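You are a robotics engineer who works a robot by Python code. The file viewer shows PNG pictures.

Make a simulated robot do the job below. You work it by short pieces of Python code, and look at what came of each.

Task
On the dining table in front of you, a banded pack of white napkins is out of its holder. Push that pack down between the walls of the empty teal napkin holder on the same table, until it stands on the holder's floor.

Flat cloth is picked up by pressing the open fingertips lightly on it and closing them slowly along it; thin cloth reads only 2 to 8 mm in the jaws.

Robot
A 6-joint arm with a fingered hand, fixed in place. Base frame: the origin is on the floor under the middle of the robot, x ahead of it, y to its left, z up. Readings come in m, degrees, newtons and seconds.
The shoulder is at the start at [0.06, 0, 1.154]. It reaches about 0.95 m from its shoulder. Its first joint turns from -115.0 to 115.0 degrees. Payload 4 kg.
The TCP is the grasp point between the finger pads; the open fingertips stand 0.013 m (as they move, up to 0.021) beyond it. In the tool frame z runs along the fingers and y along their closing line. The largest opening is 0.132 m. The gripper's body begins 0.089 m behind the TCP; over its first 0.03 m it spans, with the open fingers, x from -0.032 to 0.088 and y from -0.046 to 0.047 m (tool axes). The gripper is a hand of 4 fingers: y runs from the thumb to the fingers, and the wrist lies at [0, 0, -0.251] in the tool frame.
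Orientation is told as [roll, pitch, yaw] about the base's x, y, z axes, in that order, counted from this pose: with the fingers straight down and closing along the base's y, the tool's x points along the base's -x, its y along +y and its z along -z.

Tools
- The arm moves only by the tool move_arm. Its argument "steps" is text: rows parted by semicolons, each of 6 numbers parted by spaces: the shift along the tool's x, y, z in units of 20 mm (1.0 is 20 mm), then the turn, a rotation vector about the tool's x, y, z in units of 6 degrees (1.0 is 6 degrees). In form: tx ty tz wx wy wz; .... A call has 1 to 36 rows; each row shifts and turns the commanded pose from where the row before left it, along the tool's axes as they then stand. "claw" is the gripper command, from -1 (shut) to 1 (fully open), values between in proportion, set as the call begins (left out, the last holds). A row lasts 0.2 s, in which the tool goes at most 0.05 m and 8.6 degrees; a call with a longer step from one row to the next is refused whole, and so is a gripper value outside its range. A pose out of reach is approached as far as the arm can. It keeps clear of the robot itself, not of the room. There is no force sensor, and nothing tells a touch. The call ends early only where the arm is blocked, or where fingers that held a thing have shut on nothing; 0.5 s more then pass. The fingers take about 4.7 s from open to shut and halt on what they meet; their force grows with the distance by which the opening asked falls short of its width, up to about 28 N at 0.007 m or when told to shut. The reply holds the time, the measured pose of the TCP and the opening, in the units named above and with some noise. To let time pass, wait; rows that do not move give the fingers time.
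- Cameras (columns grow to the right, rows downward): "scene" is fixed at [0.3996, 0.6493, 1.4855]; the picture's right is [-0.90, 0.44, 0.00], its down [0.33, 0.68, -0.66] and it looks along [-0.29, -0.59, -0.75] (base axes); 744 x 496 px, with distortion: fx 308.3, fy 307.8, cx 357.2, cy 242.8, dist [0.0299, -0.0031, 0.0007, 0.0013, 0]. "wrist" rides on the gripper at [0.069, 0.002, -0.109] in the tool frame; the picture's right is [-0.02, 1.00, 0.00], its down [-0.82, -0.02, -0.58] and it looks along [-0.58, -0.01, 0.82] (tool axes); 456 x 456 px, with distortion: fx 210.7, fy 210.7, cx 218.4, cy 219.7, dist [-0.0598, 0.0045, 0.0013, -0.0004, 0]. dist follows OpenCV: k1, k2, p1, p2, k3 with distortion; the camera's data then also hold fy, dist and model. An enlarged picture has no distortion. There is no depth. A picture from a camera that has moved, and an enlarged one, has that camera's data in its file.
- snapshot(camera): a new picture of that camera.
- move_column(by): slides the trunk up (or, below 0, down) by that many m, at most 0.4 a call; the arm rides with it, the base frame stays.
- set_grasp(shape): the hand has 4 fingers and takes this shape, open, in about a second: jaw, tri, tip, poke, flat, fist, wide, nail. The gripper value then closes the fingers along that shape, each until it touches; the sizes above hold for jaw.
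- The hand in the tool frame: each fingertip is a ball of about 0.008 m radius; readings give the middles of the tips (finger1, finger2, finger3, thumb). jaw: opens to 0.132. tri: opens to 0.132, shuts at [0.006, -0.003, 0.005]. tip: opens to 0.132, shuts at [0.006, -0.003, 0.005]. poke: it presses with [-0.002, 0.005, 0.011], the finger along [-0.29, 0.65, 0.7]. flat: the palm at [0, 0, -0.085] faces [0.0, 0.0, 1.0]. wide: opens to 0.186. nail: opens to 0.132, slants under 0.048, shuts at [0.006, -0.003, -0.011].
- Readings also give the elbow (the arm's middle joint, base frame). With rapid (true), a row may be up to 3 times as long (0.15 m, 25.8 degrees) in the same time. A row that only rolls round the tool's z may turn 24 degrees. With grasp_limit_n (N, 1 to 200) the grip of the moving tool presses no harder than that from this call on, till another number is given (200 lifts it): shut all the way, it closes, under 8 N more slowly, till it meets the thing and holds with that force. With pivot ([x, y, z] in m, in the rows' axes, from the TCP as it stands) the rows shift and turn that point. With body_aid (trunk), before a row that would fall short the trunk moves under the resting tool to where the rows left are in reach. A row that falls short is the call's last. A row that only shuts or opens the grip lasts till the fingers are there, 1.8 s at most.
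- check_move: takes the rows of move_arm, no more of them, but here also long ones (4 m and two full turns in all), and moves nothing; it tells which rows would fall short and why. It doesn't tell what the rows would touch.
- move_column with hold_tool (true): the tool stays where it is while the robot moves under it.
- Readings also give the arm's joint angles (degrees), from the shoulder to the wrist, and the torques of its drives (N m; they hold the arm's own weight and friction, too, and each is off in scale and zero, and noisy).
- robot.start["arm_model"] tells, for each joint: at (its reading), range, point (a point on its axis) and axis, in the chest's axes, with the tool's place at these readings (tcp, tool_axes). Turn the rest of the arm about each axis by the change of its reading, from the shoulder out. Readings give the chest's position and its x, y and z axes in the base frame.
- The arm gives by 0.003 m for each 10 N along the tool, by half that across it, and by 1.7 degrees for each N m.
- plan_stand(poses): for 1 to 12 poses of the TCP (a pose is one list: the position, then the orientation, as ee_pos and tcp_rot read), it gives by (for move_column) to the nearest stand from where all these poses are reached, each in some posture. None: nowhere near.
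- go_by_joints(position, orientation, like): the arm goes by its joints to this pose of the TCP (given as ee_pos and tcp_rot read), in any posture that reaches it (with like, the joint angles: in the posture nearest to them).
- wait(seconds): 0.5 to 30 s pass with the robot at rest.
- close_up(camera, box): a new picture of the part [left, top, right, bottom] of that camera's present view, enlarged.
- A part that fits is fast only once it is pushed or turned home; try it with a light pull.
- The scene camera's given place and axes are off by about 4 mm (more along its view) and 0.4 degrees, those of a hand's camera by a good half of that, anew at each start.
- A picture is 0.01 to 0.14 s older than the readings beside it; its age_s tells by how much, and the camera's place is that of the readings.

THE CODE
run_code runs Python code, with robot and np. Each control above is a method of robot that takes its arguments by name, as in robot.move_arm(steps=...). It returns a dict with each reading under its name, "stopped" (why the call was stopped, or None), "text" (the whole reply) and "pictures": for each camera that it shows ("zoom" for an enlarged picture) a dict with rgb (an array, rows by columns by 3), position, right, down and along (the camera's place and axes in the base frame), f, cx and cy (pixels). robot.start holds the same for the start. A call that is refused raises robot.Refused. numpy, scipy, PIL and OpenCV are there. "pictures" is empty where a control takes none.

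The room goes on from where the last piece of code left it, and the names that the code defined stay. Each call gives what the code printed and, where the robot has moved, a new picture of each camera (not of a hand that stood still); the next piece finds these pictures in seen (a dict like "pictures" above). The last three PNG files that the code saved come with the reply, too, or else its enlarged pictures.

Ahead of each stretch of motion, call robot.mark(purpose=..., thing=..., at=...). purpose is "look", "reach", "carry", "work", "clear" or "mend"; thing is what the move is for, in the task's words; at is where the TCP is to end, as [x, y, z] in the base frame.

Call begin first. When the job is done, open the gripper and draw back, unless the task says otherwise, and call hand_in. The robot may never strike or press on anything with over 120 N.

Request:
begin()

```text
The code runs in /workdir/runs/start0.
clock: 0.0
ee_pos: [0.3466, -0.2167, 1.0534]
tcp_rot: [0.0, -0.1, 0.0]
opening: 0.1319
shape: jaw
fingertips: [[0.0173, 0.0735, 0.0049], [-0.018, 0.0736, 0.0051], [-0.0178, -0.0747, 0.0044], [0.0181, -0.0748, 0.0046]]
joint angles: [37.1, 16.3, 0.0, 125.6, 0.0, 38.1, -127.1]
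joint torques: [-0.49, -11.27, -0.29, -4.76, -0.08, -0.01, -0.03]
elbow: [0.1742, -0.0879, 1.5192]
trunk travel left (down, up): [-0.861, 0.129]
chest position: [0.0001, 0.0001, 1.1545]
chest axes: [[1.0, 0.0004, 0.0], [-0.0004, 1.0, 0.0], [0.0, 0.0, 1.0]]
at 0 s; pictures: scene, wrist
```

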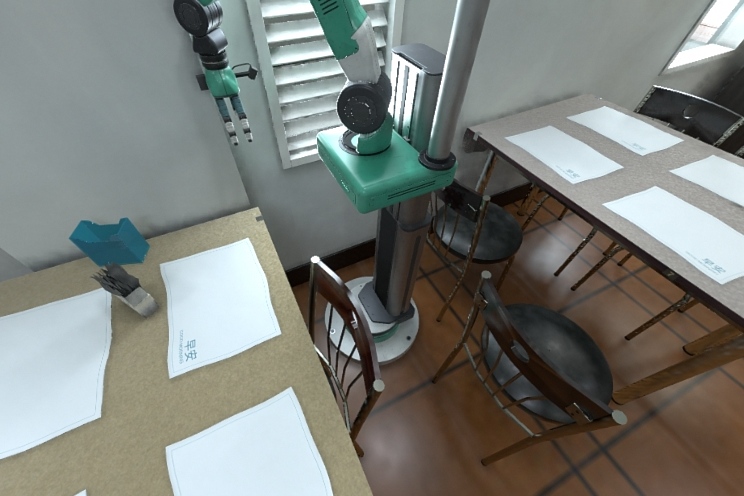

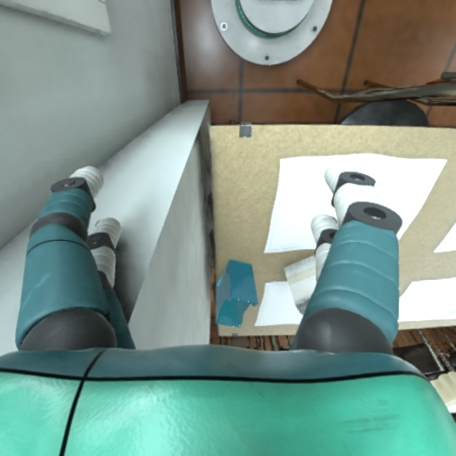

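```python
print(robot.start.keys())
print(robot.start['arm_model'])
for k,p in robot.start['pictures'].items():
    print(k,{a:b for a,b in p.items() if a!='rgb'})
z1=robot.close_up(camera='scene',box=[55,200,179,330])
print({a:b for a,b in z1['pictures']['zoom'].items() if a!='rgb'}, z1['pictures']['zoom']['rgb'].shape)
z2=robot.close_up(camera='wrist',box=[200,230,330,345])
print({a:b for a,b in z2['pictures']['zoom'].items() if a!='rgb'}, z2['pictures']['zoom']['rgb'].shape)
```

```text
dict_keys(['stopped', 'text', 'clock', 'ee_pos', 'tcp_rot', 'opening', 'shape', 'fingertips', 'joint angles', 'joint torques', 'elbow', 'trunk travel left (down, up)', 'chest position', 'chest axes', 'pictures', 'arm_model'])
{'at': [37.1, 16.3, 0.0, 125.64, 0.0, 38.06, -127.12], 'range': [[-112.0, 112.0], [-18.0, 155.0], [0.0, 0.0], [2.0, 147.0], [-164.0, 164.0], [-115.0, 115.0], [-172.0, 172.0]], 'point': [[0.06, 0.0, -0.1], [0.06, 0.0, 0.0], [0.0862, -0.0198, 0.1123], [0.1758, -0.0876, 0.3637], [0.2464, -0.141, 0.3111], [0.3468, -0.2169, 0.1504], [0.3468, -0.2169, 0.0804]], 'axis': [[0.0, 0.0, -1.0], [0.6032, 0.7976, 0.0], [0.0, 0.0, 0.0], [0.6032, 0.7976, 0.0], [0.4917, -0.3719, -0.7874], [0.6032, 0.7976, 0.0], [-0.0001, 0.0, -1.0]], 'slides': [False, False, False, False, False, False, False], 'tcp': [0.3468, -0.2169, -0.101], 'tool_axes': [[-1.0, -0.0004, 0.0001], [-0.0004, 1.0, 0.0], [-0.0001, 0.0, -1.0]]}
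scene {'position': array([0.3996, 0.6493, 1.4855]), 'right': array([-0.8989,  0.4381,  0.    ]), 'down': array([ 0.3307,  0.6786, -0.6559]), 'along': array([-0.2873, -0.5896, -0.7549]), 'f': 308.3, 'cx': 357.2, 'cy': 242.8, 'fy': 307.8, 'dist': array([ 0.0299, -0.0031,  0.0007,  0.0013,  0.    ]), 'model': 'radial', 'age_s': 0.033}
wrist {'position': array([ 0.2777, -0.2141,  1.163 ]), 'right': array([ 0.0259,  0.9997, -0.0011]), 'down': array([ 0.8171, -0.0205,  0.576 ]), 'along': array([ 0.5759, -0.0158, -0.8174]), 'f': 210.7, 'cx': 218.4, 'cy': 219.7, 'fy': 210.7, 'dist': array([-0.0598,  0.0045,  0.0013, -0.0004,  0.    ]), 'model': 'radial', 'age_s': 0.033}
{'position': array([0.3996, 0.6493, 1.4855]), 'right': array([-0.8989,  0.4381,  0.    ]), 'down': array([ 0.3307,  0.6786, -0.6559]), 'along': array([-0.2873, -0.5896, -0.7549]), 'f': 1196.9, 'cx': 1288.8, 'cy': 165.1, 'age_s': 0.033} (500, 744, 3)
{'position': array([ 0.2777, -0.2141,  1.163 ]), 'right': array([ 0.0259,  0.9997, -0.0011]), 'down': array([ 0.8171, -0.0205,  0.576 ]), 'along': array([ 0.5759, -0.0158, -0.8174]), 'f': 712.8, 'cx': 63.2, 'cy': -9.5, 'age_s': 0.033} (456, 456, 3)
at 0 s; pictures: 002_zoom.png, 003_zoom.png
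```

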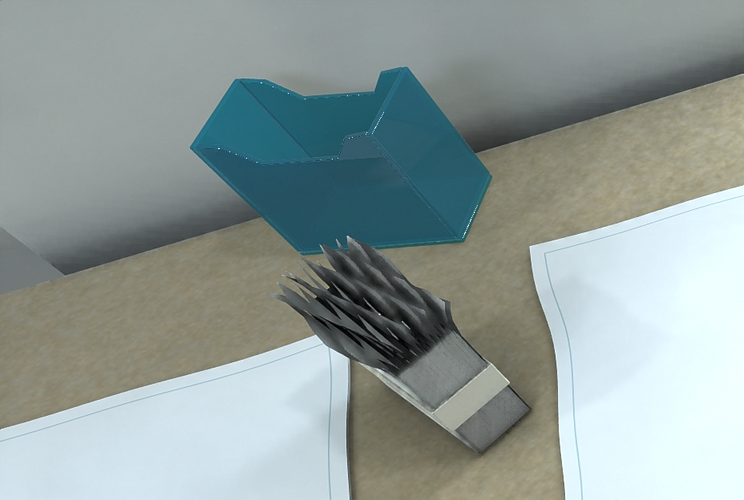

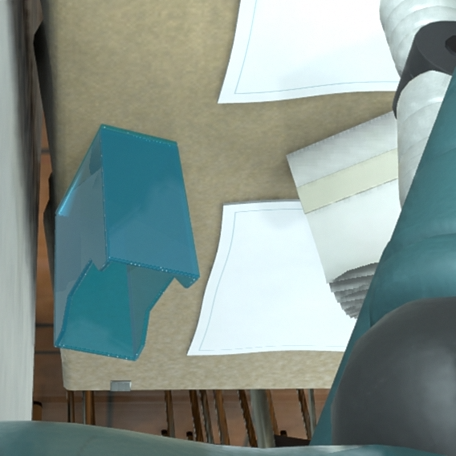

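```python
import cv2
from PIL import Image
S=robot.start['pictures']
zs1=robot.close_up(camera='scene',box=[60,208,160,275])['pictures']['zoom']
zs2=robot.close_up(camera='scene',box=[78,255,178,322])['pictures']['zoom']
zw1=robot.close_up(camera='wrist',box=[200,252,280,332])['pictures']['zoom']
zw2=robot.close_up(camera='wrist',box=[265,243,345,323])['pictures']['zoom']
for z in (zs1,zs2,zw1,zw2): print({a:b for a,b in z.items() if a in('f','cx','cy')},z['rgb'].shape)
Image.fromarray(zs1['rgb']).resize((1488,zs1['rgb'].shape[0]*2),Image.LANCZOS).save('a.png')
Image.fromarray(zs2['rgb']).resize((1488,zs2['rgb'].shape[0]*2),Image.LANCZOS).save('b.png')
Image.fromarray(np.hstack([zw1['rgb'],zw2['rgb']])).resize((1824,912),Image.LANCZOS).save('c.png')
```

```text
{'f': 2320.0, 'cx': 2202.6, 'cy': 260.3} (500, 744, 3)
{'f': 2314.4, 'cx': 2067.4, 'cy': -88.7} (500, 744, 3)
{'f': 1166.6, 'cx': 105.2, 'cy': -179.0} (456, 456, 3)
{'f': 1135.2, 'cx': -252.1, 'cy': -123.2} (456, 456, 3)
at 0 s; pictures: a.png, b.png, c.png
```

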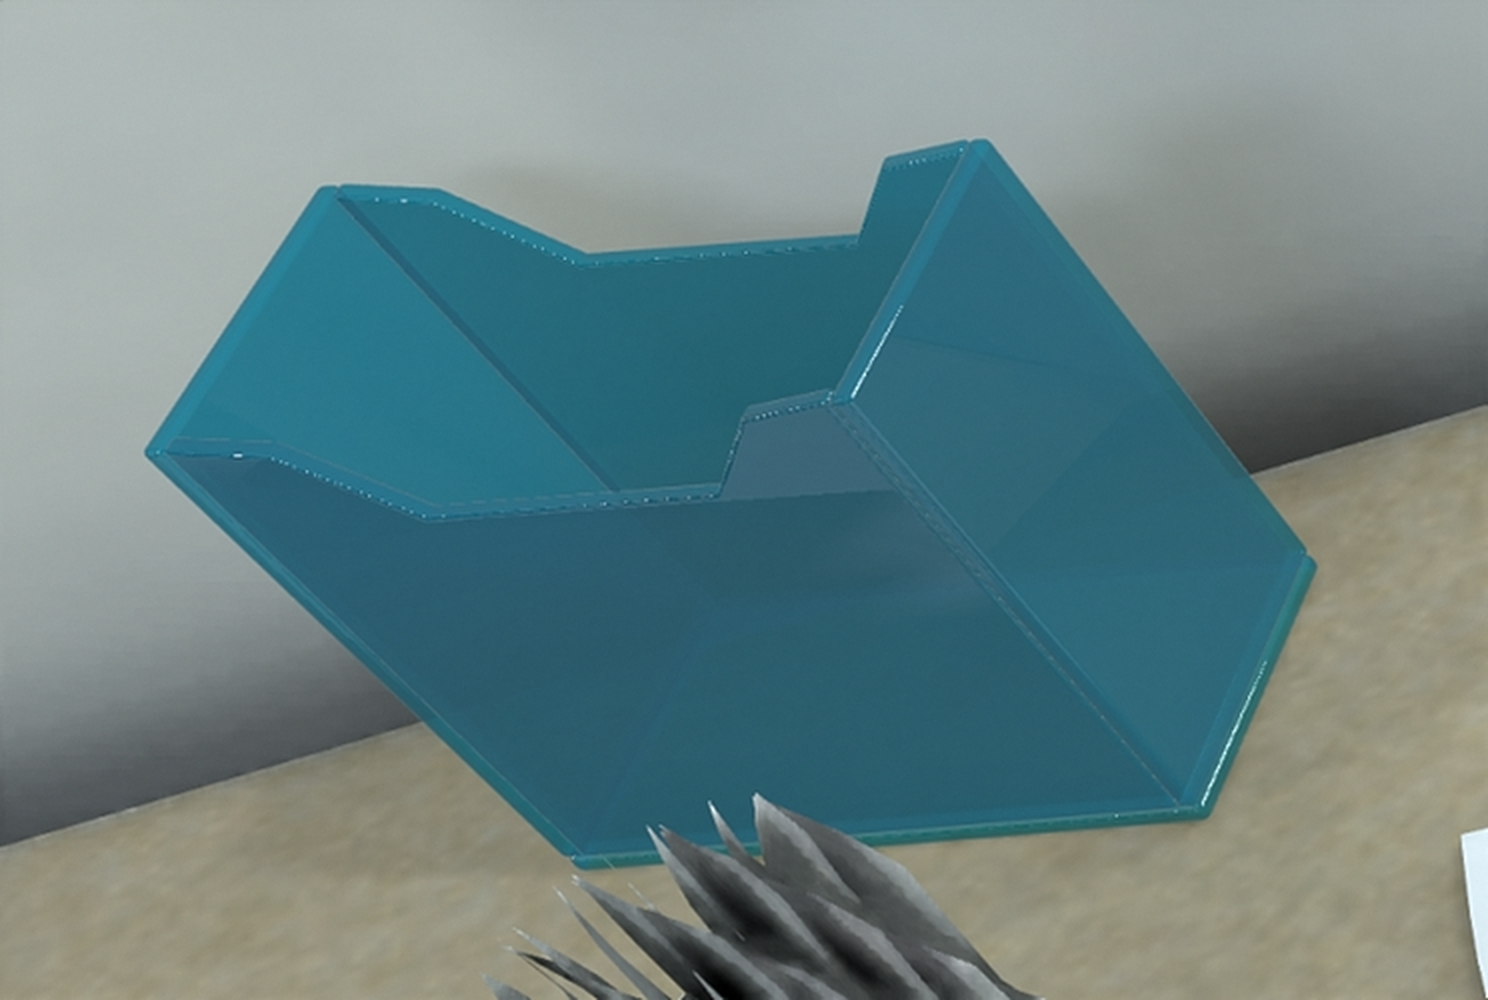

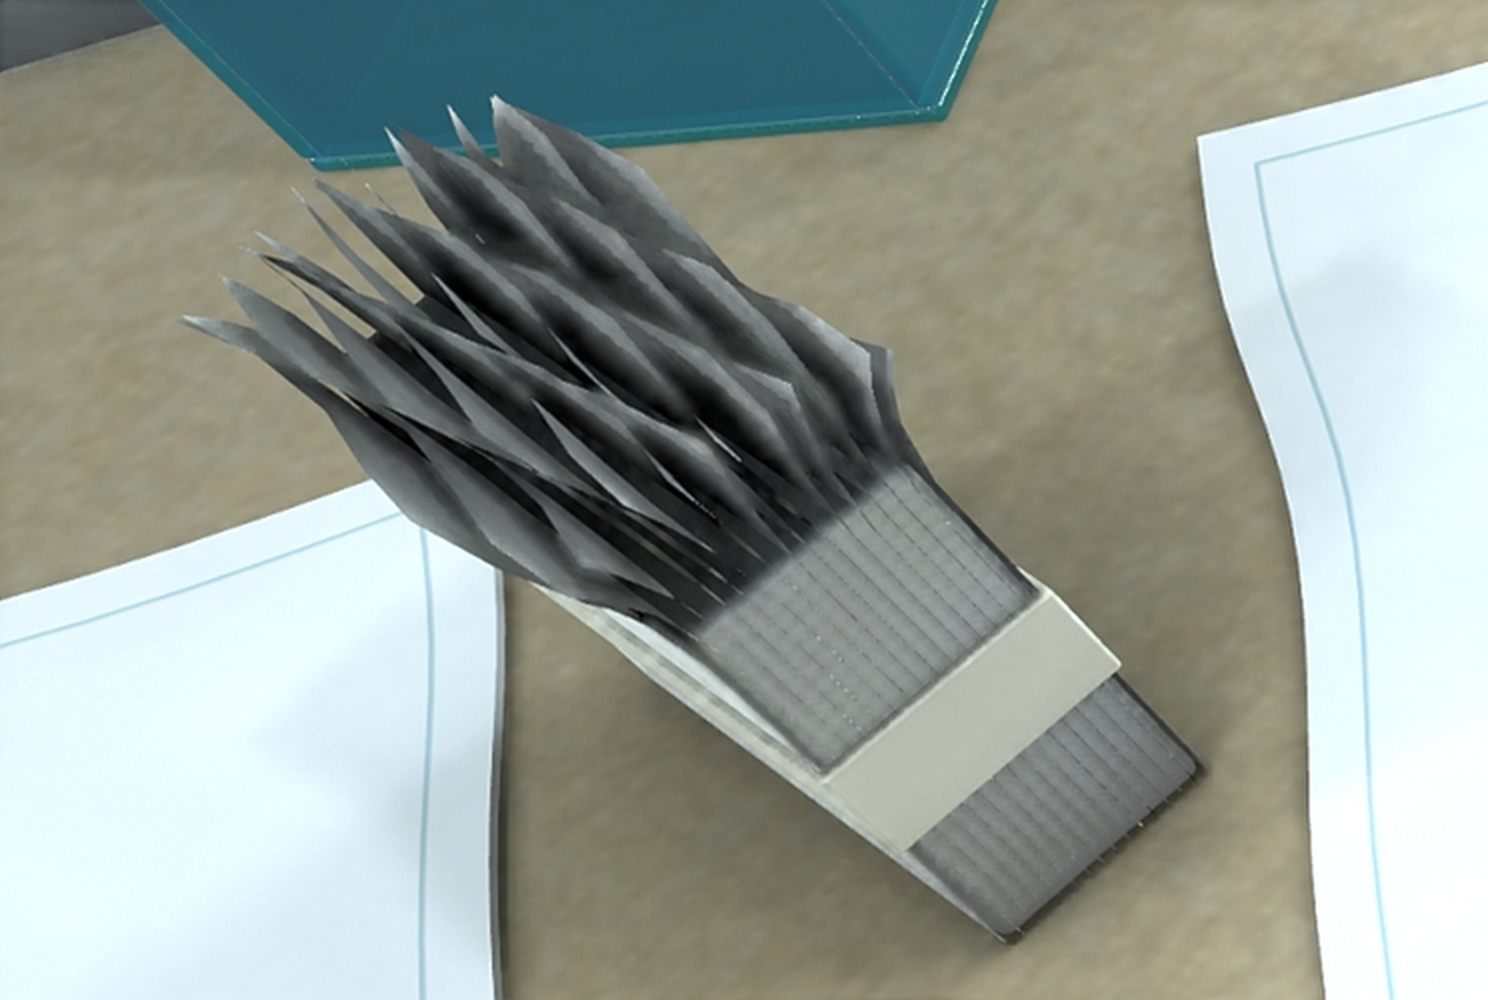

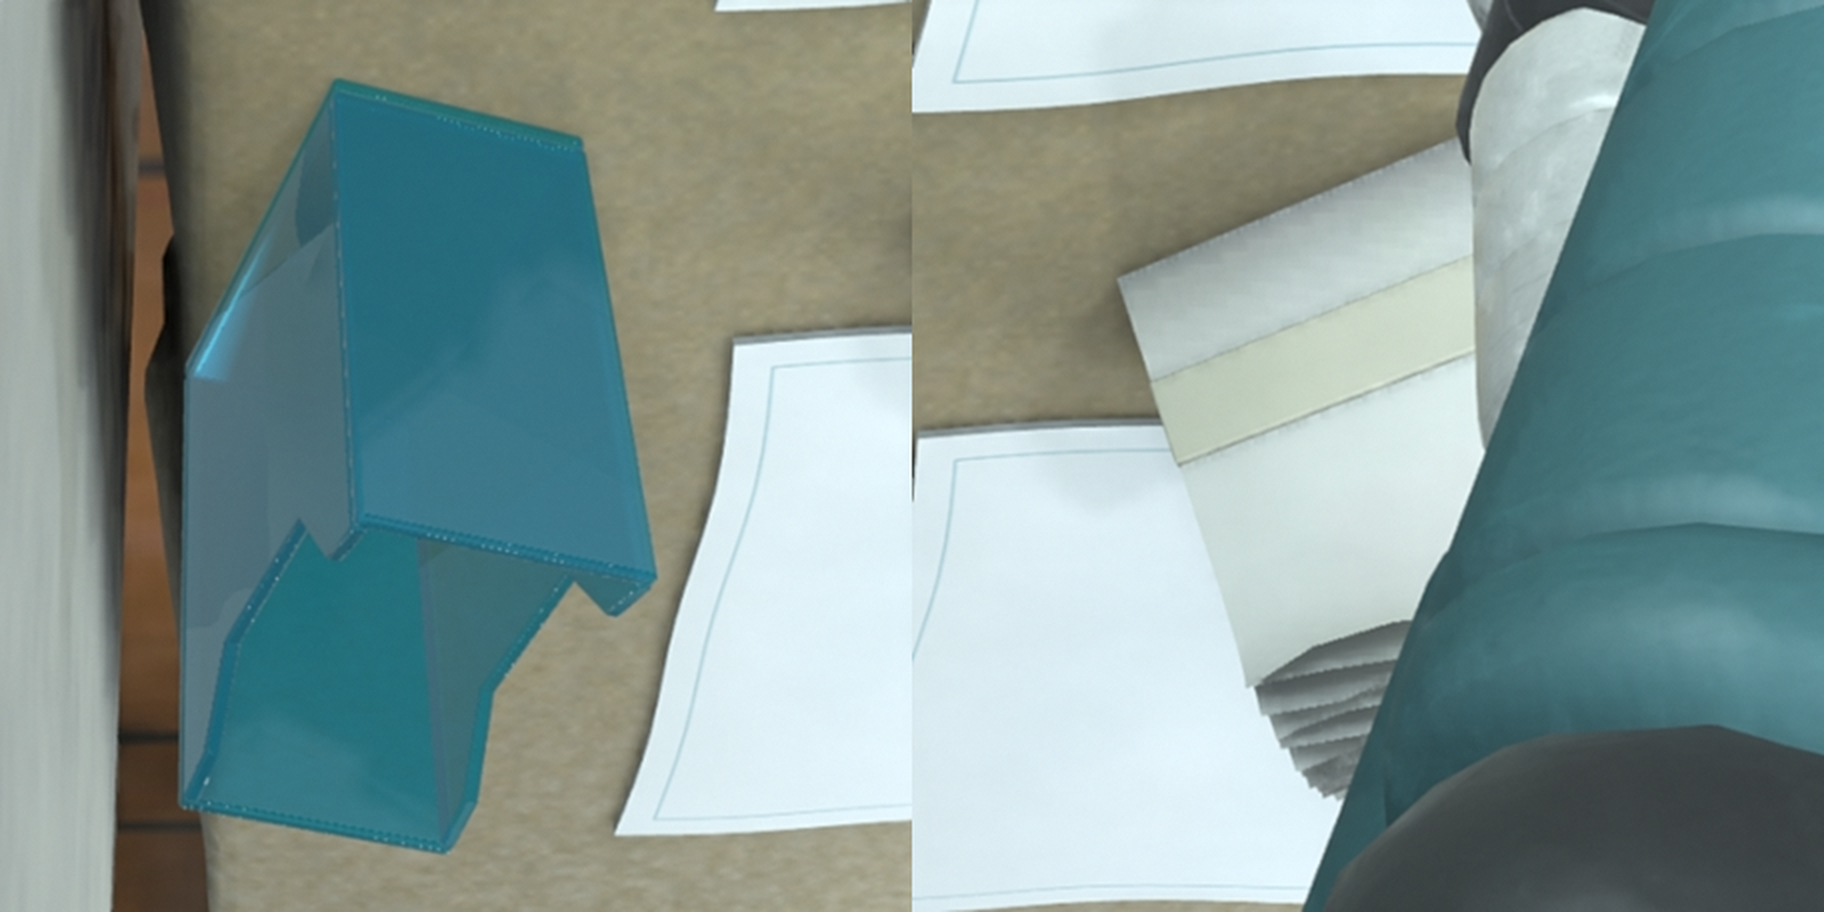

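```python
def ray(p,u,v,s=1):
    u=(u+.5)/s-.5; v=(v+.5)/s-.5
    if 'dist' in p:
        K=np.array([[p['f'],0,p['cx']],[0,p.get('fy',p['f']),p['cy']],[0,0,1]])
        x,y=cv2.undistortPoints(np.array([[[u,v]]],float),K,np.array(p['dist']))[0,0]
    else:
        x=(u-p['cx'])/p['f']; y=(v-p['cy'])/p['f']
    d=x*np.array(p['right'])+y*np.array(p['down'])+np.array(p['along'])
    return np.array(p['position']),d/np.linalg.norm(d)
def tri(*rs):
    A=np.zeros((3,3));b=np.zeros(3)
    for o,d in rs:
        M=np.eye(3)-np.outer(d,d);A+=M;b+=M@o
    X=np.linalg.solve(A,b)
    return X,[np.linalg.norm(np.cross(X-o,d)) for o,d in rs]
def onz(r,z):
    o,d=r; return o+d*(z-o[2])/d[2]
def proj(p,X,s=1):
    X=np.atleast_2d(X)-p['position']
    x=X@p['right']/(X@p['along']);y=X@p['down']/(X@p['along'])
    if 'dist' in p:
        k1,k2,p1,p2,k3=p['dist'];r2=x*x+y*y;f=1+k1*r2+k2*r2**2
        x,y=x*f+2*p1*x*y+p2*(r2+2*x*x),y*f+p1*(r2+2*y*y)+2*p2*x*y
    return (np.c_[x*p['f']+p['cx'],y*p.get('fy',p['f'])+p['cy']]+.5)*s-.5
np.set_printoptions(precision=4,suppress=True)
H={'top n-':((985,140),(355,520)),'top n+':((845,402),(655,575)),'top f-':((325,187),(183,805)),'top f+':((147,455),(447,852)),'bot n-':((1316,567),(335,80)),'bot n+':((1208,817),(582,140))}
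HP={}
for k,(a,b) in H.items():
    X,e=tri(ray(zs1,*a,2),ray(zw1,*b,2));HP[k]=X;print(k,X,np.array(e))
print('mat corner',tri(ray(zs2,1198,137,2),ray(zw1,716,11,2)))
print('mat corner line',tri(ray(zs2,1257,164,2),ray(zw2,955-912,82,2)))
for z in(0.74,0.75,0.76):
    print(z,'bot f+',onz(ray(zs1,580,868,2),z),'pack',onz(ray(zs2,1203,770,2),z),onz(ray(zs2,1012,942,2),z),onz(ray(zw2,1118-912,278,2),z),onz(ray(zw2,1455-912,141,2),z))
```

```text
top n- [ 0.7035 -0.1957  0.8738] [0. 0.]
top n+ [ 0.7259 -0.1322  0.8734] [0.0005 0.0005]
top f- [ 0.8136 -0.2349  0.874 ] [0.0003 0.0003]
top f+ [ 0.837  -0.1724  0.8735] [0.0001 0.0001]
bot n- [ 0.7029 -0.1947  0.7504] [0.0003 0.0003]
bot n+ [ 0.7248 -0.1319  0.7515] [0.0003 0.0003]
mat corner (array([ 0.679 , -0.1029,  0.7532]), [np.float64(0.0004816700518187452), np.float64(0.0004816700518189511)])
mat corner line (array([ 0.6689, -0.0904,  0.7534]), [np.float64(0.0005463024056024958), np.float64(0.0005463024056024594)])
0.74 bot f+ [ 0.8434 -0.1854  0.74  ] pack [0.6929 0.0386 0.74  ] [0.7254 0.0607 0.74  ] [ 0.7549 -0.0338  0.74  ] [0.705  0.0454 0.74  ]
0.75 bot f+ [ 0.8374 -0.1742  0.75  ] pack [0.689  0.0468 0.75  ] [0.721  0.0686 0.75  ] [ 0.7436 -0.038   0.75  ] [0.6949 0.0393 0.75  ]
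0.76 bot f+ [ 0.8315 -0.163   0.76  ] pack [0.685 0.055 0.76 ] [0.7166 0.0765 0.76  ] [ 0.7323 -0.0423  0.76  ] [0.6848 0.0332 0.76  ]
at 0 s; pictures: none, as the robot has not moved
```

```python
ZT=0.751
A=onz(ray(zs2,1203,770,2),ZT);B=onz(ray(zs2,1012,942,2),ZT);C=onz(ray(zw2,1118-912,278,2),ZT);C2=onz(ray(zw2,1455-912,141,2),ZT)
print(A,B,C,C2,np.linalg.norm(A-C),np.linalg.norm(A-B),np.degrees(np.arctan2(*(C-A)[[1,0]])),np.degrees(np.arctan2(*(C-C2)[[1,0]])),np.degrees(np.arctan2(*(B-A)[[1,0]])))
up=np.array([0,0,1.])
for px in [(1120,665),(1050,590),(912,465),(890,350)]: print('A',px,tri(ray(zs2,*px,2),(A,up)))
for px in [(905,850),(825,778),(697,638)]: print('B',px,tri(ray(zs2,*px,2),(B,up)))
for px in [(1150,382),(1178,465),(1247,687)]: print('C',px,tri(ray(zw2,px[0]-912,px[1],2),(C,up)))
print('leaf tip C',tri(ray(zs2,495,97,2),ray(zw2,1247-912,687,2)))
def onplane(r,p,n):
    o,d=r; return o+d*((p-o)@n)/(d@n)
L=(C-A)/np.linalg.norm(C-A);T=np.array([-L[1],L[0],0])
for px in [(495,97),(450,107),(387,130),(315,180),(257,232),(222,277),(182,318)]:
    X=onplane(ray(zs2,*px,2),C,L);print('far tips',X,(X-C)@T)
for px in [(890,350),(870,350),(790,385),(740,460),(715,520),(670,595),(912,465),(697,638)]:
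    X=onplane(ray(zs2,*px,2),A,L);print('near tips',X,(X-A)@T)
hl=(HP['top f-']+HP['top f+']-HP['top n-']-HP['top n+'])/2;hw=(HP['top n+']+HP['top f+']-HP['top n-']-HP['top f-'])/2
hc=sum(HP[k] for k in HP if 'top' in k)/4
print(hc,np.linalg.norm(hl),np.linalg.norm(hw),np.degrees(np.arctan2(hl[1],hl[0])),np.degrees(np.arctan2(hw[1],hw[0])))
hL=hl/np.linalg.norm(hl);hW=hw/np.linalg.norm(hw)
for px in [(272,457),(430,520),(720,495),(745,418)]:
    X=onplane(ray(zs1,*px,2),HP['top n+'],hW);print('notch',X,(X-hc)@hL)
z=robot.close_up(camera='scene',box=[0,0,372,248])
z=robot.close_up(camera='scene',box=[150,0,300,160])
z=robot.close_up(camera='wrist',box=[80,80,340,350])
```

```text
[0.6886 0.0476 0.751 ] [0.7206 0.0694 0.751 ] [ 0.7425 -0.0385  0.751 ] [0.6939 0.0387 0.751 ] 0.10154398111009993 0.03871320469729708 -57.946893477679446 -57.79841076272663 34.2607822516306
A (1120, 665) (array([0.6877, 0.0472, 0.7847]), [np.float64(0.0009210995007868329), np.float64(0.0009210995007867312)])
A (1050, 590) (array([0.6877, 0.0472, 0.809 ]), [np.float64(0.0009803294245875442), np.float64(0.0009803294245878534)])
A (912, 465) (array([0.6886, 0.0476, 0.8498]), [np.float64(5.971769125855411e-06), np.float64(5.97176912586082e-06)])
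A (890, 350) (array([0.6846, 0.0458, 0.8727]), [np.float64(0.004336163961822502), np.float64(0.004336163961822399)])
B (905, 850) (array([0.7209, 0.0696, 0.7849]), [np.float64(0.00038645363129491953), np.float64(0.0003864536312948567)])
B (825, 778) (array([0.721 , 0.0696, 0.8094]), [np.float64(0.0004962365387706335), np.float64(0.0004962365387705398)])
B (697, 638) (array([0.7201, 0.0691, 0.8505]), [np.float64(0.0005481173588086519), np.float64(0.0005481173588086905)])
C (1150, 382) (array([ 0.7426, -0.0387,  0.7852]), [np.float64(0.00030383372197491203), np.float64(0.0003038337219748766)])
C (1178, 465) (array([ 0.7426, -0.0387,  0.8104]), [np.float64(0.0002489793656934533), np.float64(0.00024897936569347027)])
C (1247, 687) (array([ 0.7427, -0.0391,  0.8695]), [np.float64(0.0007269043183761596), np.float64(0.0007269043183762362)])
leaf tip C (array([ 0.7389, -0.0414,  0.8722]), [np.float64(9.725481107142805e-05), np.float64(9.725481107145662e-05)])
far tips [ 0.7387 -0.0408  0.8728] -0.004498069355164528
far tips [ 0.7434 -0.0379  0.8762] 0.0010892143410628603
far tips [ 0.7507 -0.0333  0.8795] 0.009668467890557648
far tips [ 0.7608 -0.027   0.8795] 0.0216336652687875
far tips [ 0.7698 -0.0213  0.8776] 0.03229143736844123
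far tips [ 0.7764 -0.0172  0.8744] 0.04002603131835843
far tips [ 0.783  -0.0131  0.8723] 0.04776892597400254
near tips [0.6812 0.043  0.8717] -0.008740170008039477
near tips [0.6829 0.044  0.8742] -0.00671628264772705
near tips [0.6924 0.05   0.8784] 0.004497212485440457
near tips [0.7025 0.0563 0.8725] 0.016376415790056394
near tips [0.7093 0.0606 0.8659] 0.024438485099998165
near tips [0.7189 0.0666 0.8594] 0.035779711918625355
near tips [0.6886 0.0476 0.8498] 1.2018390994655226e-05
near tips [0.7204 0.0675 0.849 ] 0.03750360771670829
[ 0.77   -0.1838  0.8737] 0.11753386515293754 0.06698994998032919 -19.755372037727398 70.04164187460185
notch [ 0.8191 -0.1661  0.8708] 0.04021015172247955
notch [ 0.805  -0.1611  0.8518] 0.02526119736674263
notch [ 0.7576 -0.1439  0.8526] -0.025231586534719477
notch [ 0.7433 -0.1385  0.8718] -0.04046062598856178
at 0 s; pictures: 008_zoom.png, 009_zoom.png, 010_zoom.png
```

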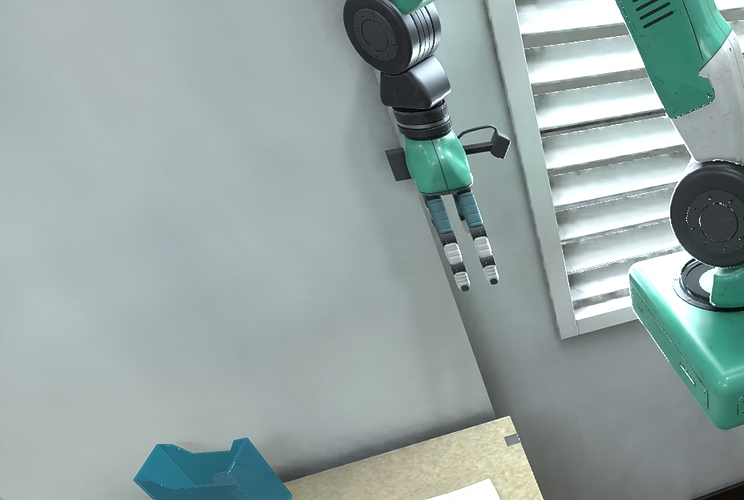

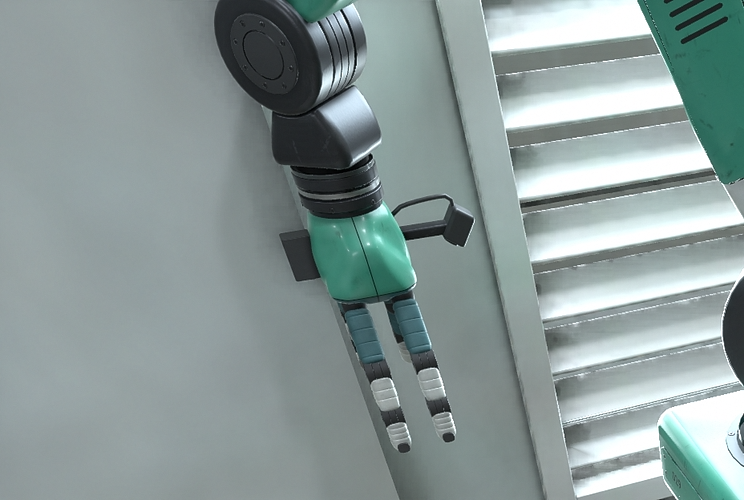

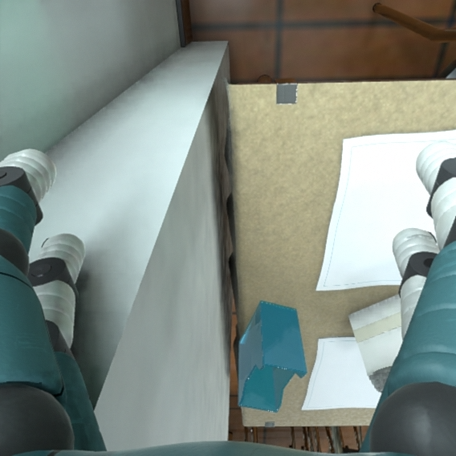

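```python
zw3=z['pictures']['zoom']
print('pillar floor corner',onz(ray(zw3,228,42),0),onz(ray(zw3,191,42),0),'far floor',onz(ray(zw3,229,430),0),onz(ray(zw1,120,800,2),0),onz(ray(zw1,137,100,2),0))
print('table edge',onz(ray(zw3,229,85),ZT),onz(ray(zw3,243,425),ZT),onz(ray(zw3,450,80),ZT))
# vertical edge of pillar: planes from both cameras
for px in [(228,42),(160,225),(95,405)]:
    o,d=ray(zw3,*px);print('w',np.degrees(np.arctan2(d[1],d[0])))
r1=ray(zw3,95,405);r2=ray(S['scene'],247,205);r3=ray(S['scene'],216,115)
def flat(r):
    o,d=r;o=o.copy();d=d.copy();o[2]=0;d[2]=0;return o,d/np.linalg.norm(d)
print(tri(flat(r1),flat(r2)),tri(flat(r1),flat(r3)))
print('floor thick',tri(ray(zs1,1200,806,2),(HP['bot n+'],up)),tri(ray(zs1,1306,553,2),(HP['bot n-'],up)),tri(ray(zs1,1316,567,2),(HP['bot n-'],up)))
from scipy.spatial.transform import Rotation as Rot, Slerp
R0=np.diag([-1.,1,-1])
def Rm(rpy): return Rot.from_euler('xyz',rpy,degrees=True).as_matrix()@R0
def rpy(R): return Rot.from_matrix(R@R0.T).as_euler('xyz',degrees=True)
def rows(poses,p0,Ra):
    out=[]
    for p,R in poses:
        t=Ra.T@(p-p0)/0.02;w=Rot.from_matrix(Ra.T@R).as_rotvec(degrees=True)/6
        out.append(' '.join('%.4f'%v for v in np.r_[t,w]));p0,Ra=p,R
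    return '; '.join(out)
p0=np.array(robot.start['ee_pos']);Ra=Rm(robot.start['tcp_rot'])
print(Rm([0,-13,-20]))
for th in (0,8,10,12,14,16,20):
    r=robot.check_move(steps=rows([(np.array([.73,.015,.866]),Rm([0,-th,-57.8])),(np.array([.73,.015,1.01]),Rm([0,-th,-57.8])),(np.array([.77,-.184,1.01]),Rm([0,-th,-19.8])),(np.array([.77,-.184,.868]),Rm([0,-th,-19.8]))],p0,Ra))
    print(th,r['text'])
```

```text
pillar floor corner [ 0.3809 -0.2618  0.    ] [ 0.378  -0.3726  0.    ] far floor [ 2.7594 -0.3756  0.    ] [ 2.4222 -0.3561  0.    ] [ 1.4917 -0.2991  0.    ]
table edge [ 0.3566 -0.232   0.751 ] [ 1.1325 -0.2357  0.751 ] [0.3578 0.0166 0.751 ]
w -24.820352852992187
w -25.692024273787027
w -25.510207288715982
(array([ 0.3915, -0.2684,  0.    ]), [np.float64(1.5959455978986625e-16), np.float64(6.591949208711867e-17)]) (array([ 0.3867, -0.2661,  0.    ]), [np.float64(1.1796119636642288e-16), np.float64(2.42861286636753e-17)])
floor thick (array([ 0.7248, -0.1319,  0.7552]), [np.float64(2.9547793444212876e-05), np.float64(2.9547793444195644e-05)]) (array([ 0.703 , -0.1947,  0.7552]), [np.float64(2.2641014799128833e-05), np.float64(2.2641014798825684e-05)]) (array([ 0.703 , -0.1947,  0.7508]), [np.float64(8.436291736232023e-05), np.float64(8.436291736215112e-05)])
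[[-0.9156  0.342   0.2114]
 [ 0.3333  0.9397 -0.0769]
 [-0.225   0.     -0.9744]]
0 would fall short: row 3, 4 (row 3: the arm is stretched; short by 0.132 m and 25.0 degrees; no clear posture reaches the last pose from here; it does with the tool turned by [-10.0, -28.0, 0.0] degrees about the base axes; with body_aid the robot looks for a place from which the rows are in reach)
fingertips at the last pose, as now bent (base frame): [[0.778, -0.108, 0.862], [0.812, -0.12, 0.862], [0.762, -0.26, 0.862], [0.728, -0.248, 0.862]]
8 would fall short: row 3, 4 (row 3: the arm is stretched; short by 0.027 m and 5.0 degrees; no clear posture reaches the last pose from here; it does with the tool turned by [-5.0, -14.0, 0.0] degrees about the base axes; with body_aid the robot looks for a place from which the rows are in reach)
fingertips at the last pose, as now bent (base frame): [[0.779, -0.109, 0.86], [0.812, -0.121, 0.865], [0.762, -0.26, 0.865], [0.729, -0.248, 0.86]]
10 would fall short: row 3 (row 3: the arm is stretched; short by 0.003 m and 1.0 degrees; another posture of the arm reaches the last pose; with body_aid the robot looks for a place from which the rows are in reach)
fingertips at the last pose, as now bent (base frame): [[0.779, -0.109, 0.859], [0.812, -0.121, 0.865], [0.762, -0.26, 0.865], [0.729, -0.248, 0.859]]
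12 every row is in reach
fingertips at the last pose, as now bent (base frame): [[0.779, -0.109, 0.859], [0.812, -0.121, 0.866], [0.762, -0.26, 0.866], [0.729, -0.248, 0.859]]
14 every row is in reach
fingertips at the last pose, as now bent (base frame): [[0.78, -0.109, 0.858], [0.812, -0.121, 0.867], [0.762, -0.26, 0.867], [0.729, -0.248, 0.858]]
16 every row is in reach
fingertips at the last pose, as now bent (base frame): [[0.78, -0.109, 0.857], [0.812, -0.121, 0.867], [0.762, -0.26, 0.867], [0.73, -0.248, 0.857]]
20 every row is in reach
fingertips at the last pose, as now bent (base frame): [[0.78, -0.109, 0.856], [0.812, -0.121, 0.869], [0.762, -0.26, 0.869], [0.73, -0.248, 0.856]]
at 0 s; pictures: scene, wrist
```

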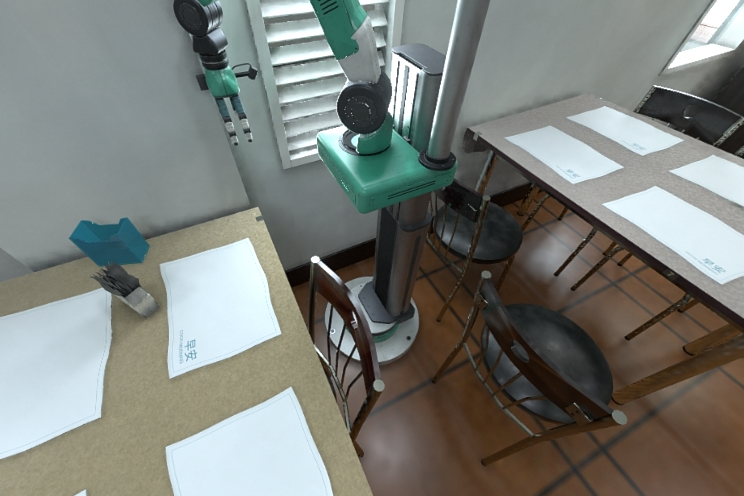

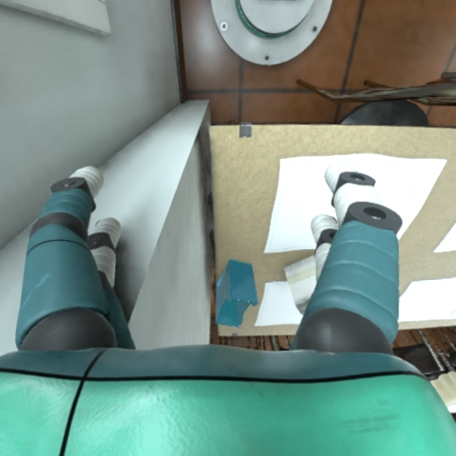

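```python
pc=(A+C)/2+T*0.0387/2
print(pc)
TH=14
Rg=Rm([0,-TH,-57.8])
def ease(n):
    s=np.arange(1,n+1)/n
    return 0.5*(0.5-0.5*np.cos(np.pi*s))+0.5*s if n>2 else s
def bez(P,s):
    P=[np.array(p,float) for p in P]
    while len(P)>1: P=[(1-s)*a+s*b for a,b in zip(P[:-1],P[1:])]
    return P[0]
def path(P,Ra,Rb,n):
    ts=np.linspace(0,1,400);X=np.array([bez(P,t) for t in ts]);d=np.r_[0,np.cumsum(np.linalg.norm(np.diff(X,axis=0),axis=1))];d/=d[-1]
    sl=Slerp([0,1],Rot.from_matrix([Ra,Rb]))
    return [(bez(P,np.interp(s,d,ts)),sl(min(s,1)).as_matrix()) for s in ease(n)]
def claw(o): return 2*o/0.132-1
def show(r): print({k:r[k] for k in('stopped','clock','ee_pos','tcp_rot','opening','fingertips','joint angles','joint torques')})
tg=np.array([pc[0],pc[1],0.862])-Rg[:,2]*0.005
pre=tg+[0,0,0.065]
ps=path([p0,[0.335,-0.02,1.055],[0.66,0.03,1.06],pre],Ra,Rg,16)
for p,R in ps[:6]: print(p,p+R@[-0.035,-0.082,0],p+R@[-0.065,-0.03,-0.13])
st=rows(ps,p0,Ra)
c=robot.check_move(steps=st);print(c['text'])
if 'every row is in reach' in c['text']:
    robot.mark(purpose='reach',thing='banded pack of white napkins',at=[float(v) for v in tg])
    r=robot.move_arm(steps=st,claw=claw(0.078));show(r);print(pre)
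    cmd=ps[-1]
```

```text
[0.7319 0.0148 0.751 ]
[ 0.3465 -0.1975  1.0536] [ 0.3786 -0.2807  1.0543] [ 0.4092 -0.2292  1.1843]
[ 0.3497 -0.1734  1.0538] [ 0.3779 -0.258   1.0552] [ 0.4095 -0.2072  1.1853]
[ 0.3585 -0.1458  1.0539] [ 0.3819 -0.2318  1.0562] [ 0.4148 -0.1819  1.1864]
[ 0.3745 -0.1167  1.0537] [ 0.3926 -0.204   1.057 ] [ 0.4267 -0.1552  1.1872]
[ 0.3984 -0.0886  1.0528] [ 0.4103 -0.1769  1.0571] [ 0.4457 -0.1294  1.1874]
[ 0.4289 -0.0633  1.0508] [ 0.4341 -0.1521  1.056 ] [ 0.4709 -0.1062  1.1865]
every row is in reach
fingertips at the last pose, as now bent (base frame): [[0.785, 0.069, 0.922], [0.804, 0.039, 0.931], [0.678, -0.04, 0.931], [0.66, -0.01, 0.922]]
{'stopped': None, 'clock': 3.8, 'ee_pos': [0.7317, 0.0163, 0.931], 'tcp_rot': [0.2, -14.0, -58.1], 'opening': 0.0769, 'fingertips': [[0.0187, 0.0466, 0.005], [-0.0179, 0.0458, 0.0045], [-0.018, -0.0472, 0.0049], [0.0181, -0.0468, 0.0046]], 'joint angles': [-6.0, 63.2, 0.0, 57.7, -15.5, 53.8, -17.4], 'joint torques': [0.18, -22.79, -0.2, -5.42, -0.25, -0.17, -0.08]}
[0.7313 0.0159 0.9319]
at 4 s; pictures: scene, wrist
```

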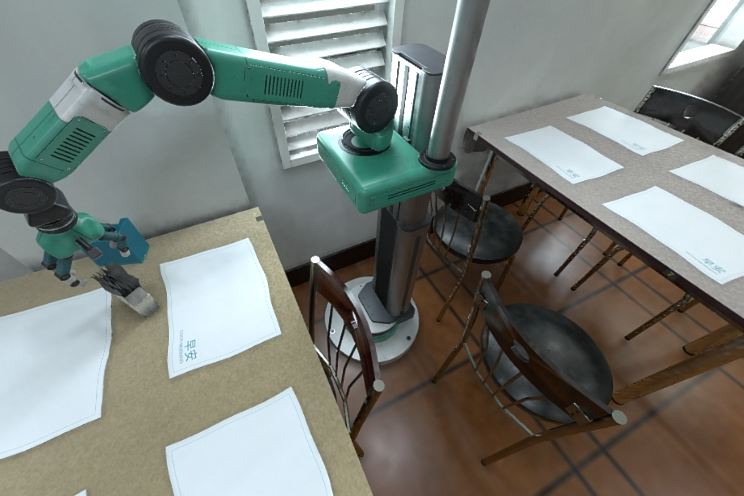

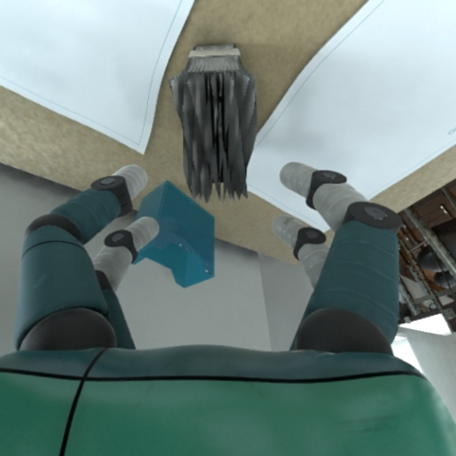

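```python
def boxpts(c,l,w,a,b,z0,z1):
    return np.array([[*(c[:2]+l[:2]*a/2*i+w[:2]*b/2*j),z] for z in(z0,z1) for i,j in((-1,-1),(-1,1),(1,1),(1,-1))])
def draw(p,boxes,s=2,pts=()):
    im=np.array(Image.fromarray(p['rgb']).resize((p['rgb'].shape[1]*s,p['rgb'].shape[0]*s),Image.LANCZOS))
    for bx in boxes:
        q=np.round(proj(p,bx,s)).astype(int)
        for i,j in [(0,1),(1,2),(2,3),(3,0),(4,5),(5,6),(6,7),(7,4),(0,4),(1,5),(2,6),(3,7)]:
            cv2.line(im,tuple(map(int,q[i])),tuple(map(int,q[j])),(255,0,0),1,cv2.LINE_AA)
    for X in pts:
        q=np.round(proj(p,X,s)[0]).astype(int);cv2.circle(im,tuple(map(int,q)),3,(255,255,0),-1)
    return im
def tips(r): return np.array(r['ee_pos'])+np.array(r['fingertips'])@Rm(r['tcp_rot']).T
PB=boxpts(pc,L,T,0.1015,0.0387,ZT,0.850);HB=boxpts(hc,hL,hW,0.1175,0.067,ZT,0.8737)
w1=robot.close_up(camera='wrist',box=[130,30,310,210])['pictures']['zoom']
w2=robot.close_up(camera='wrist',box=[110,170,235,295])['pictures']['zoom']
s1=robot.close_up(camera='scene',box=[20,205,190,325])['pictures']['zoom']
Image.fromarray(np.hstack([draw(w1,[PB],pts=tips(r)),draw(w2,[HB],pts=tips(r))])).save('a.png')
Image.fromarray(draw(s1,[PB],pts=tips(r))).save('b.png')
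```

```text
at 4 s; pictures: a.png, b.png
```

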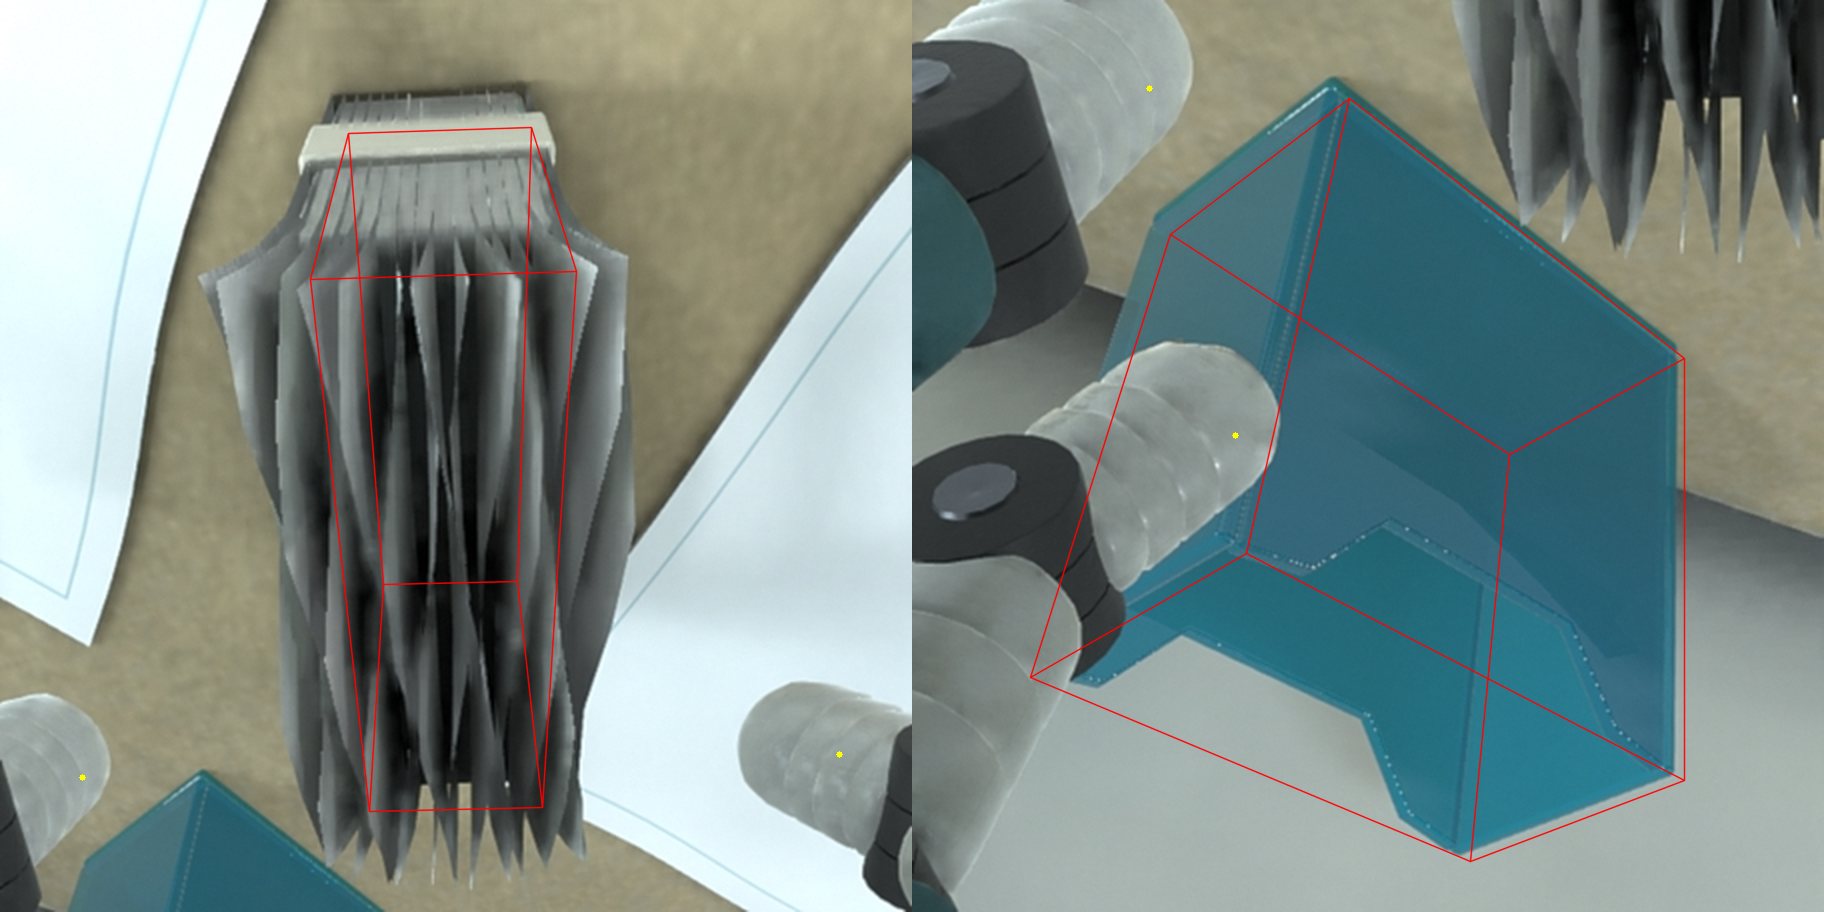

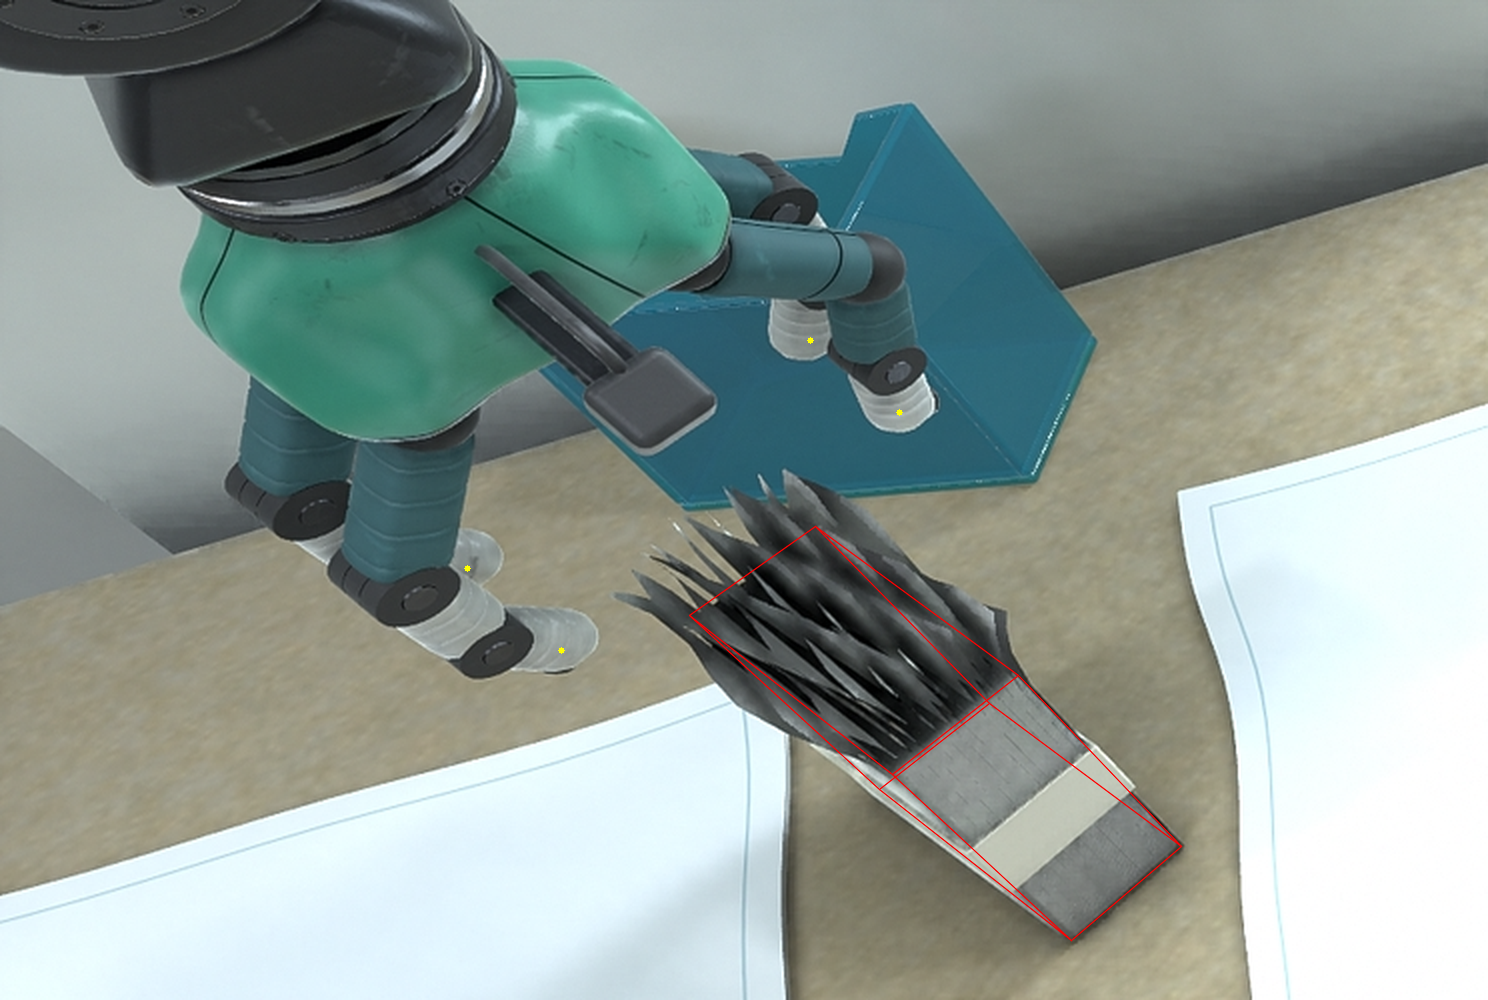

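```python
from scipy.optimize import least_squares
r1=r
# observations: (name, picture, cam, u, v) in 2x pictures
OBS=[]
for k,(a,b) in H.items(): OBS+= [(k,zs1,'s',*a),(k,zw1,'w',*b)]
OBS+=[('bot f+',zs1,'s',580,868)]
for k,(u,v) in {'bot n+':(1333,76),'bot n-':(1153,217),'bot f+':(1677,346),'top f+':(1674,770),'top f-':(1460,853),'top n+':(1228,535)}.items(): OBS.append((k,w2,'w',u-912,v))
OBS+=[('A',zs2,'s',1203,770),('B',zs2,'s',1012,942),('C',zw2,'w',1118-912,278),('A',w1,'w',334,95),('B',w1,'w',524,89),
 ('m1',zs2,'s',1198,137),('m1',zw1,'w',716,11),('m1',w1,'w',92,646),('m2',zs2,'s',1257,164),('m2',zw2,'w',955-912,82),('m2',w1,'w',67,598),
 ('At',zs2,'s',912,465),('Bt',zs2,'s',697,638),('At',w1,'w',293,240),('Bt',w1,'w',563,234)]
def corr(p,e):
    M=np.array([p['right'],p['down'],p['along']]).T
    M2=M@Rot.from_rotvec(e[3:],degrees=True).as_matrix()
    q=dict(p);q['position']=p['position']+M@e[:3];q['right'],q['down'],q['along']=M2.T
    return q
def model(x):
    zt=x[12];c=x[13:15];a=np.radians(x[15]);l,w,h=x[16:19]
    u=np.array([np.cos(a),np.sin(a)]);v=np.array([-u[1],u[0]]);P={}
    for tb,z in(('top',zt+h),('bot',zt)):
        for nf,i in(('n',-1),('f',1)):
            for s,j in(('-',-1),('+',1)): P[f'{tb} {nf}{s}']=np.r_[c+u*l/2*i+v*w/2*j,z]
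    c=x[19:21];a=np.radians(x[21]);l,w,h=x[22:25];u=np.array([np.cos(a),np.sin(a)]);v=np.array([-u[1],u[0]])
    for k,i,j in(('A',-1,-1),('B',-1,1),('C',1,-1),('D',1,1)):
        P[k]=np.r_[c+u*l/2*i+v*w/2*j,zt];P[k+'t']=P[k]+[0,0,h]
    P['m1']=x[25:28];P['m2']=x[28:31]
    return P
def res(x):
    P=model(x);out=[]
    for k,p,c,u,v in OBS:
        q=proj(corr(p,x[:6] if c=='s' else x[6:12]),P[k],2)[0]
        dist=np.linalg.norm(P[k]-p['position'])
        sig=np.hypot(0.0005/dist,0.0005 if c=='s' else 0.0015)*p['f']*2
        out+=list((q-[u,v])/sig)
    return np.r_[out,x[:6]/[.004,.004,.007,.4,.4,.4],x[6:12]/[.0022,.0022,.004,.25,.25,.25]]
x0=np.r_[np.zeros(12),ZT,hc[:2],-19.8,.1175,.067,.123,pc[:2],-57.8,.1015,.0387,.099,[.679,-.1029,.753],[.6689,-.0904,.753]]
def fit():
    sol=least_squares(res,x0,x_scale='jac');x=sol.x;sd=np.sqrt(np.diag(np.linalg.inv(sol.jac.T@sol.jac)))
    print('cost',sol.cost,len(sol.fun));print('scene',x[:6],'wrist',x[6:12]);print('zt',x[12],sd[12]);print('holder',x[13:19],sd[13:19]);print('pack',x[19:25],sd[19:25]);print(np.round(sol.fun,1))
    return x
X=fit()
Rc=Rm(r['tcp_rot']);pe=np.array(r['ee_pos']);sc=corr(s1,X[:6])
for nm,px,xt in [('knuckle+',(418,597),.028),('distal+',(495,652),.027),('tip+',(572,637),.018),('knuckle-',(875,268),.018),('distal-',(900,371),.027),('tip-',(897,402),.018)]:
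    print(nm,Rc.T@(onplane(ray(sc,*px,2),pe+Rc[:,0]*xt,Rc[:,0])-pe))
def boxes(X):
    P=model(X)
    return np.array([P[k] for k in('A','B','D','C','At','Bt','Dt','Ct')]),np.array([P[t+' '+k] for t in('bot','top') for k in('n-','n+','f+','f-')])
PB,HB=boxes(X)
Image.fromarray(np.hstack([draw(corr(w1,X[6:12]),[PB],pts=tips(r)),draw(corr(w2,X[6:12]),[HB],pts=tips(r))])).save('a.png')
Image.fromarray(draw(sc,[PB],pts=tips(r))).save('b.png')
```

```text
cost 15.245745190986558 80
scene [-0.0007 -0.0013  0.0008 -0.163  -0.0047 -0.147 ] wrist [ 0.0033 -0.0003  0.0021 -0.2038  0.1096 -0.1526]
zt 0.751802041298926 0.0029668573182053664
holder [  0.7698  -0.1788 -19.7569   0.1175   0.0666   0.1225] [0.0009 0.0014 0.2342 0.0006 0.0005 0.0006]
pack [  0.7315   0.0187 -57.558    0.1017   0.038    0.0994] [0.0013 0.0018 0.4694 0.0012 0.0004 0.0009]
[ 0.6  0.1  1.  -0.8  0.7  0.1  0.1  0.4 -0.5  0.  -0.3 -0.6  0.1 -0.3
  0.2 -0.6 -0.1 -1.1 -0.2  0.  -0.7  0.7 -0.3 -0.2  0.1  0.5  0.5  0.5
  0.8 -0.1 -0.2 -0.4  0.2  0.7 -0.1  0.1 -0.6  0.9  1.   0.3  0.5 -1.5
 -0.1 -0.3  1.3  1.3 -0.6  0.8 -0.2  0.7 -0.3  0.3 -0.7  0.2  0.   0.3
 -0.3  0.4 -0.3 -0.   0.2 -0.2 -1.6  0.2 -0.3 -0.7  0.4 -1.9 -0.2 -0.3
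  0.1 -0.4 -0.  -0.4  1.5 -0.1  0.5 -0.8  0.4 -0.6]
knuckle+ [ 0.028   0.0584 -0.0513]
distal+ [ 0.027   0.0571 -0.0176]
tip+ [0.018  0.0441 0.0066]
knuckle- [ 0.018  -0.0617 -0.0469]
distal- [ 0.027  -0.0501 -0.0185]
tip- [ 0.018  -0.0467  0.0035]
at 4 s; pictures: a.png, b.png
```

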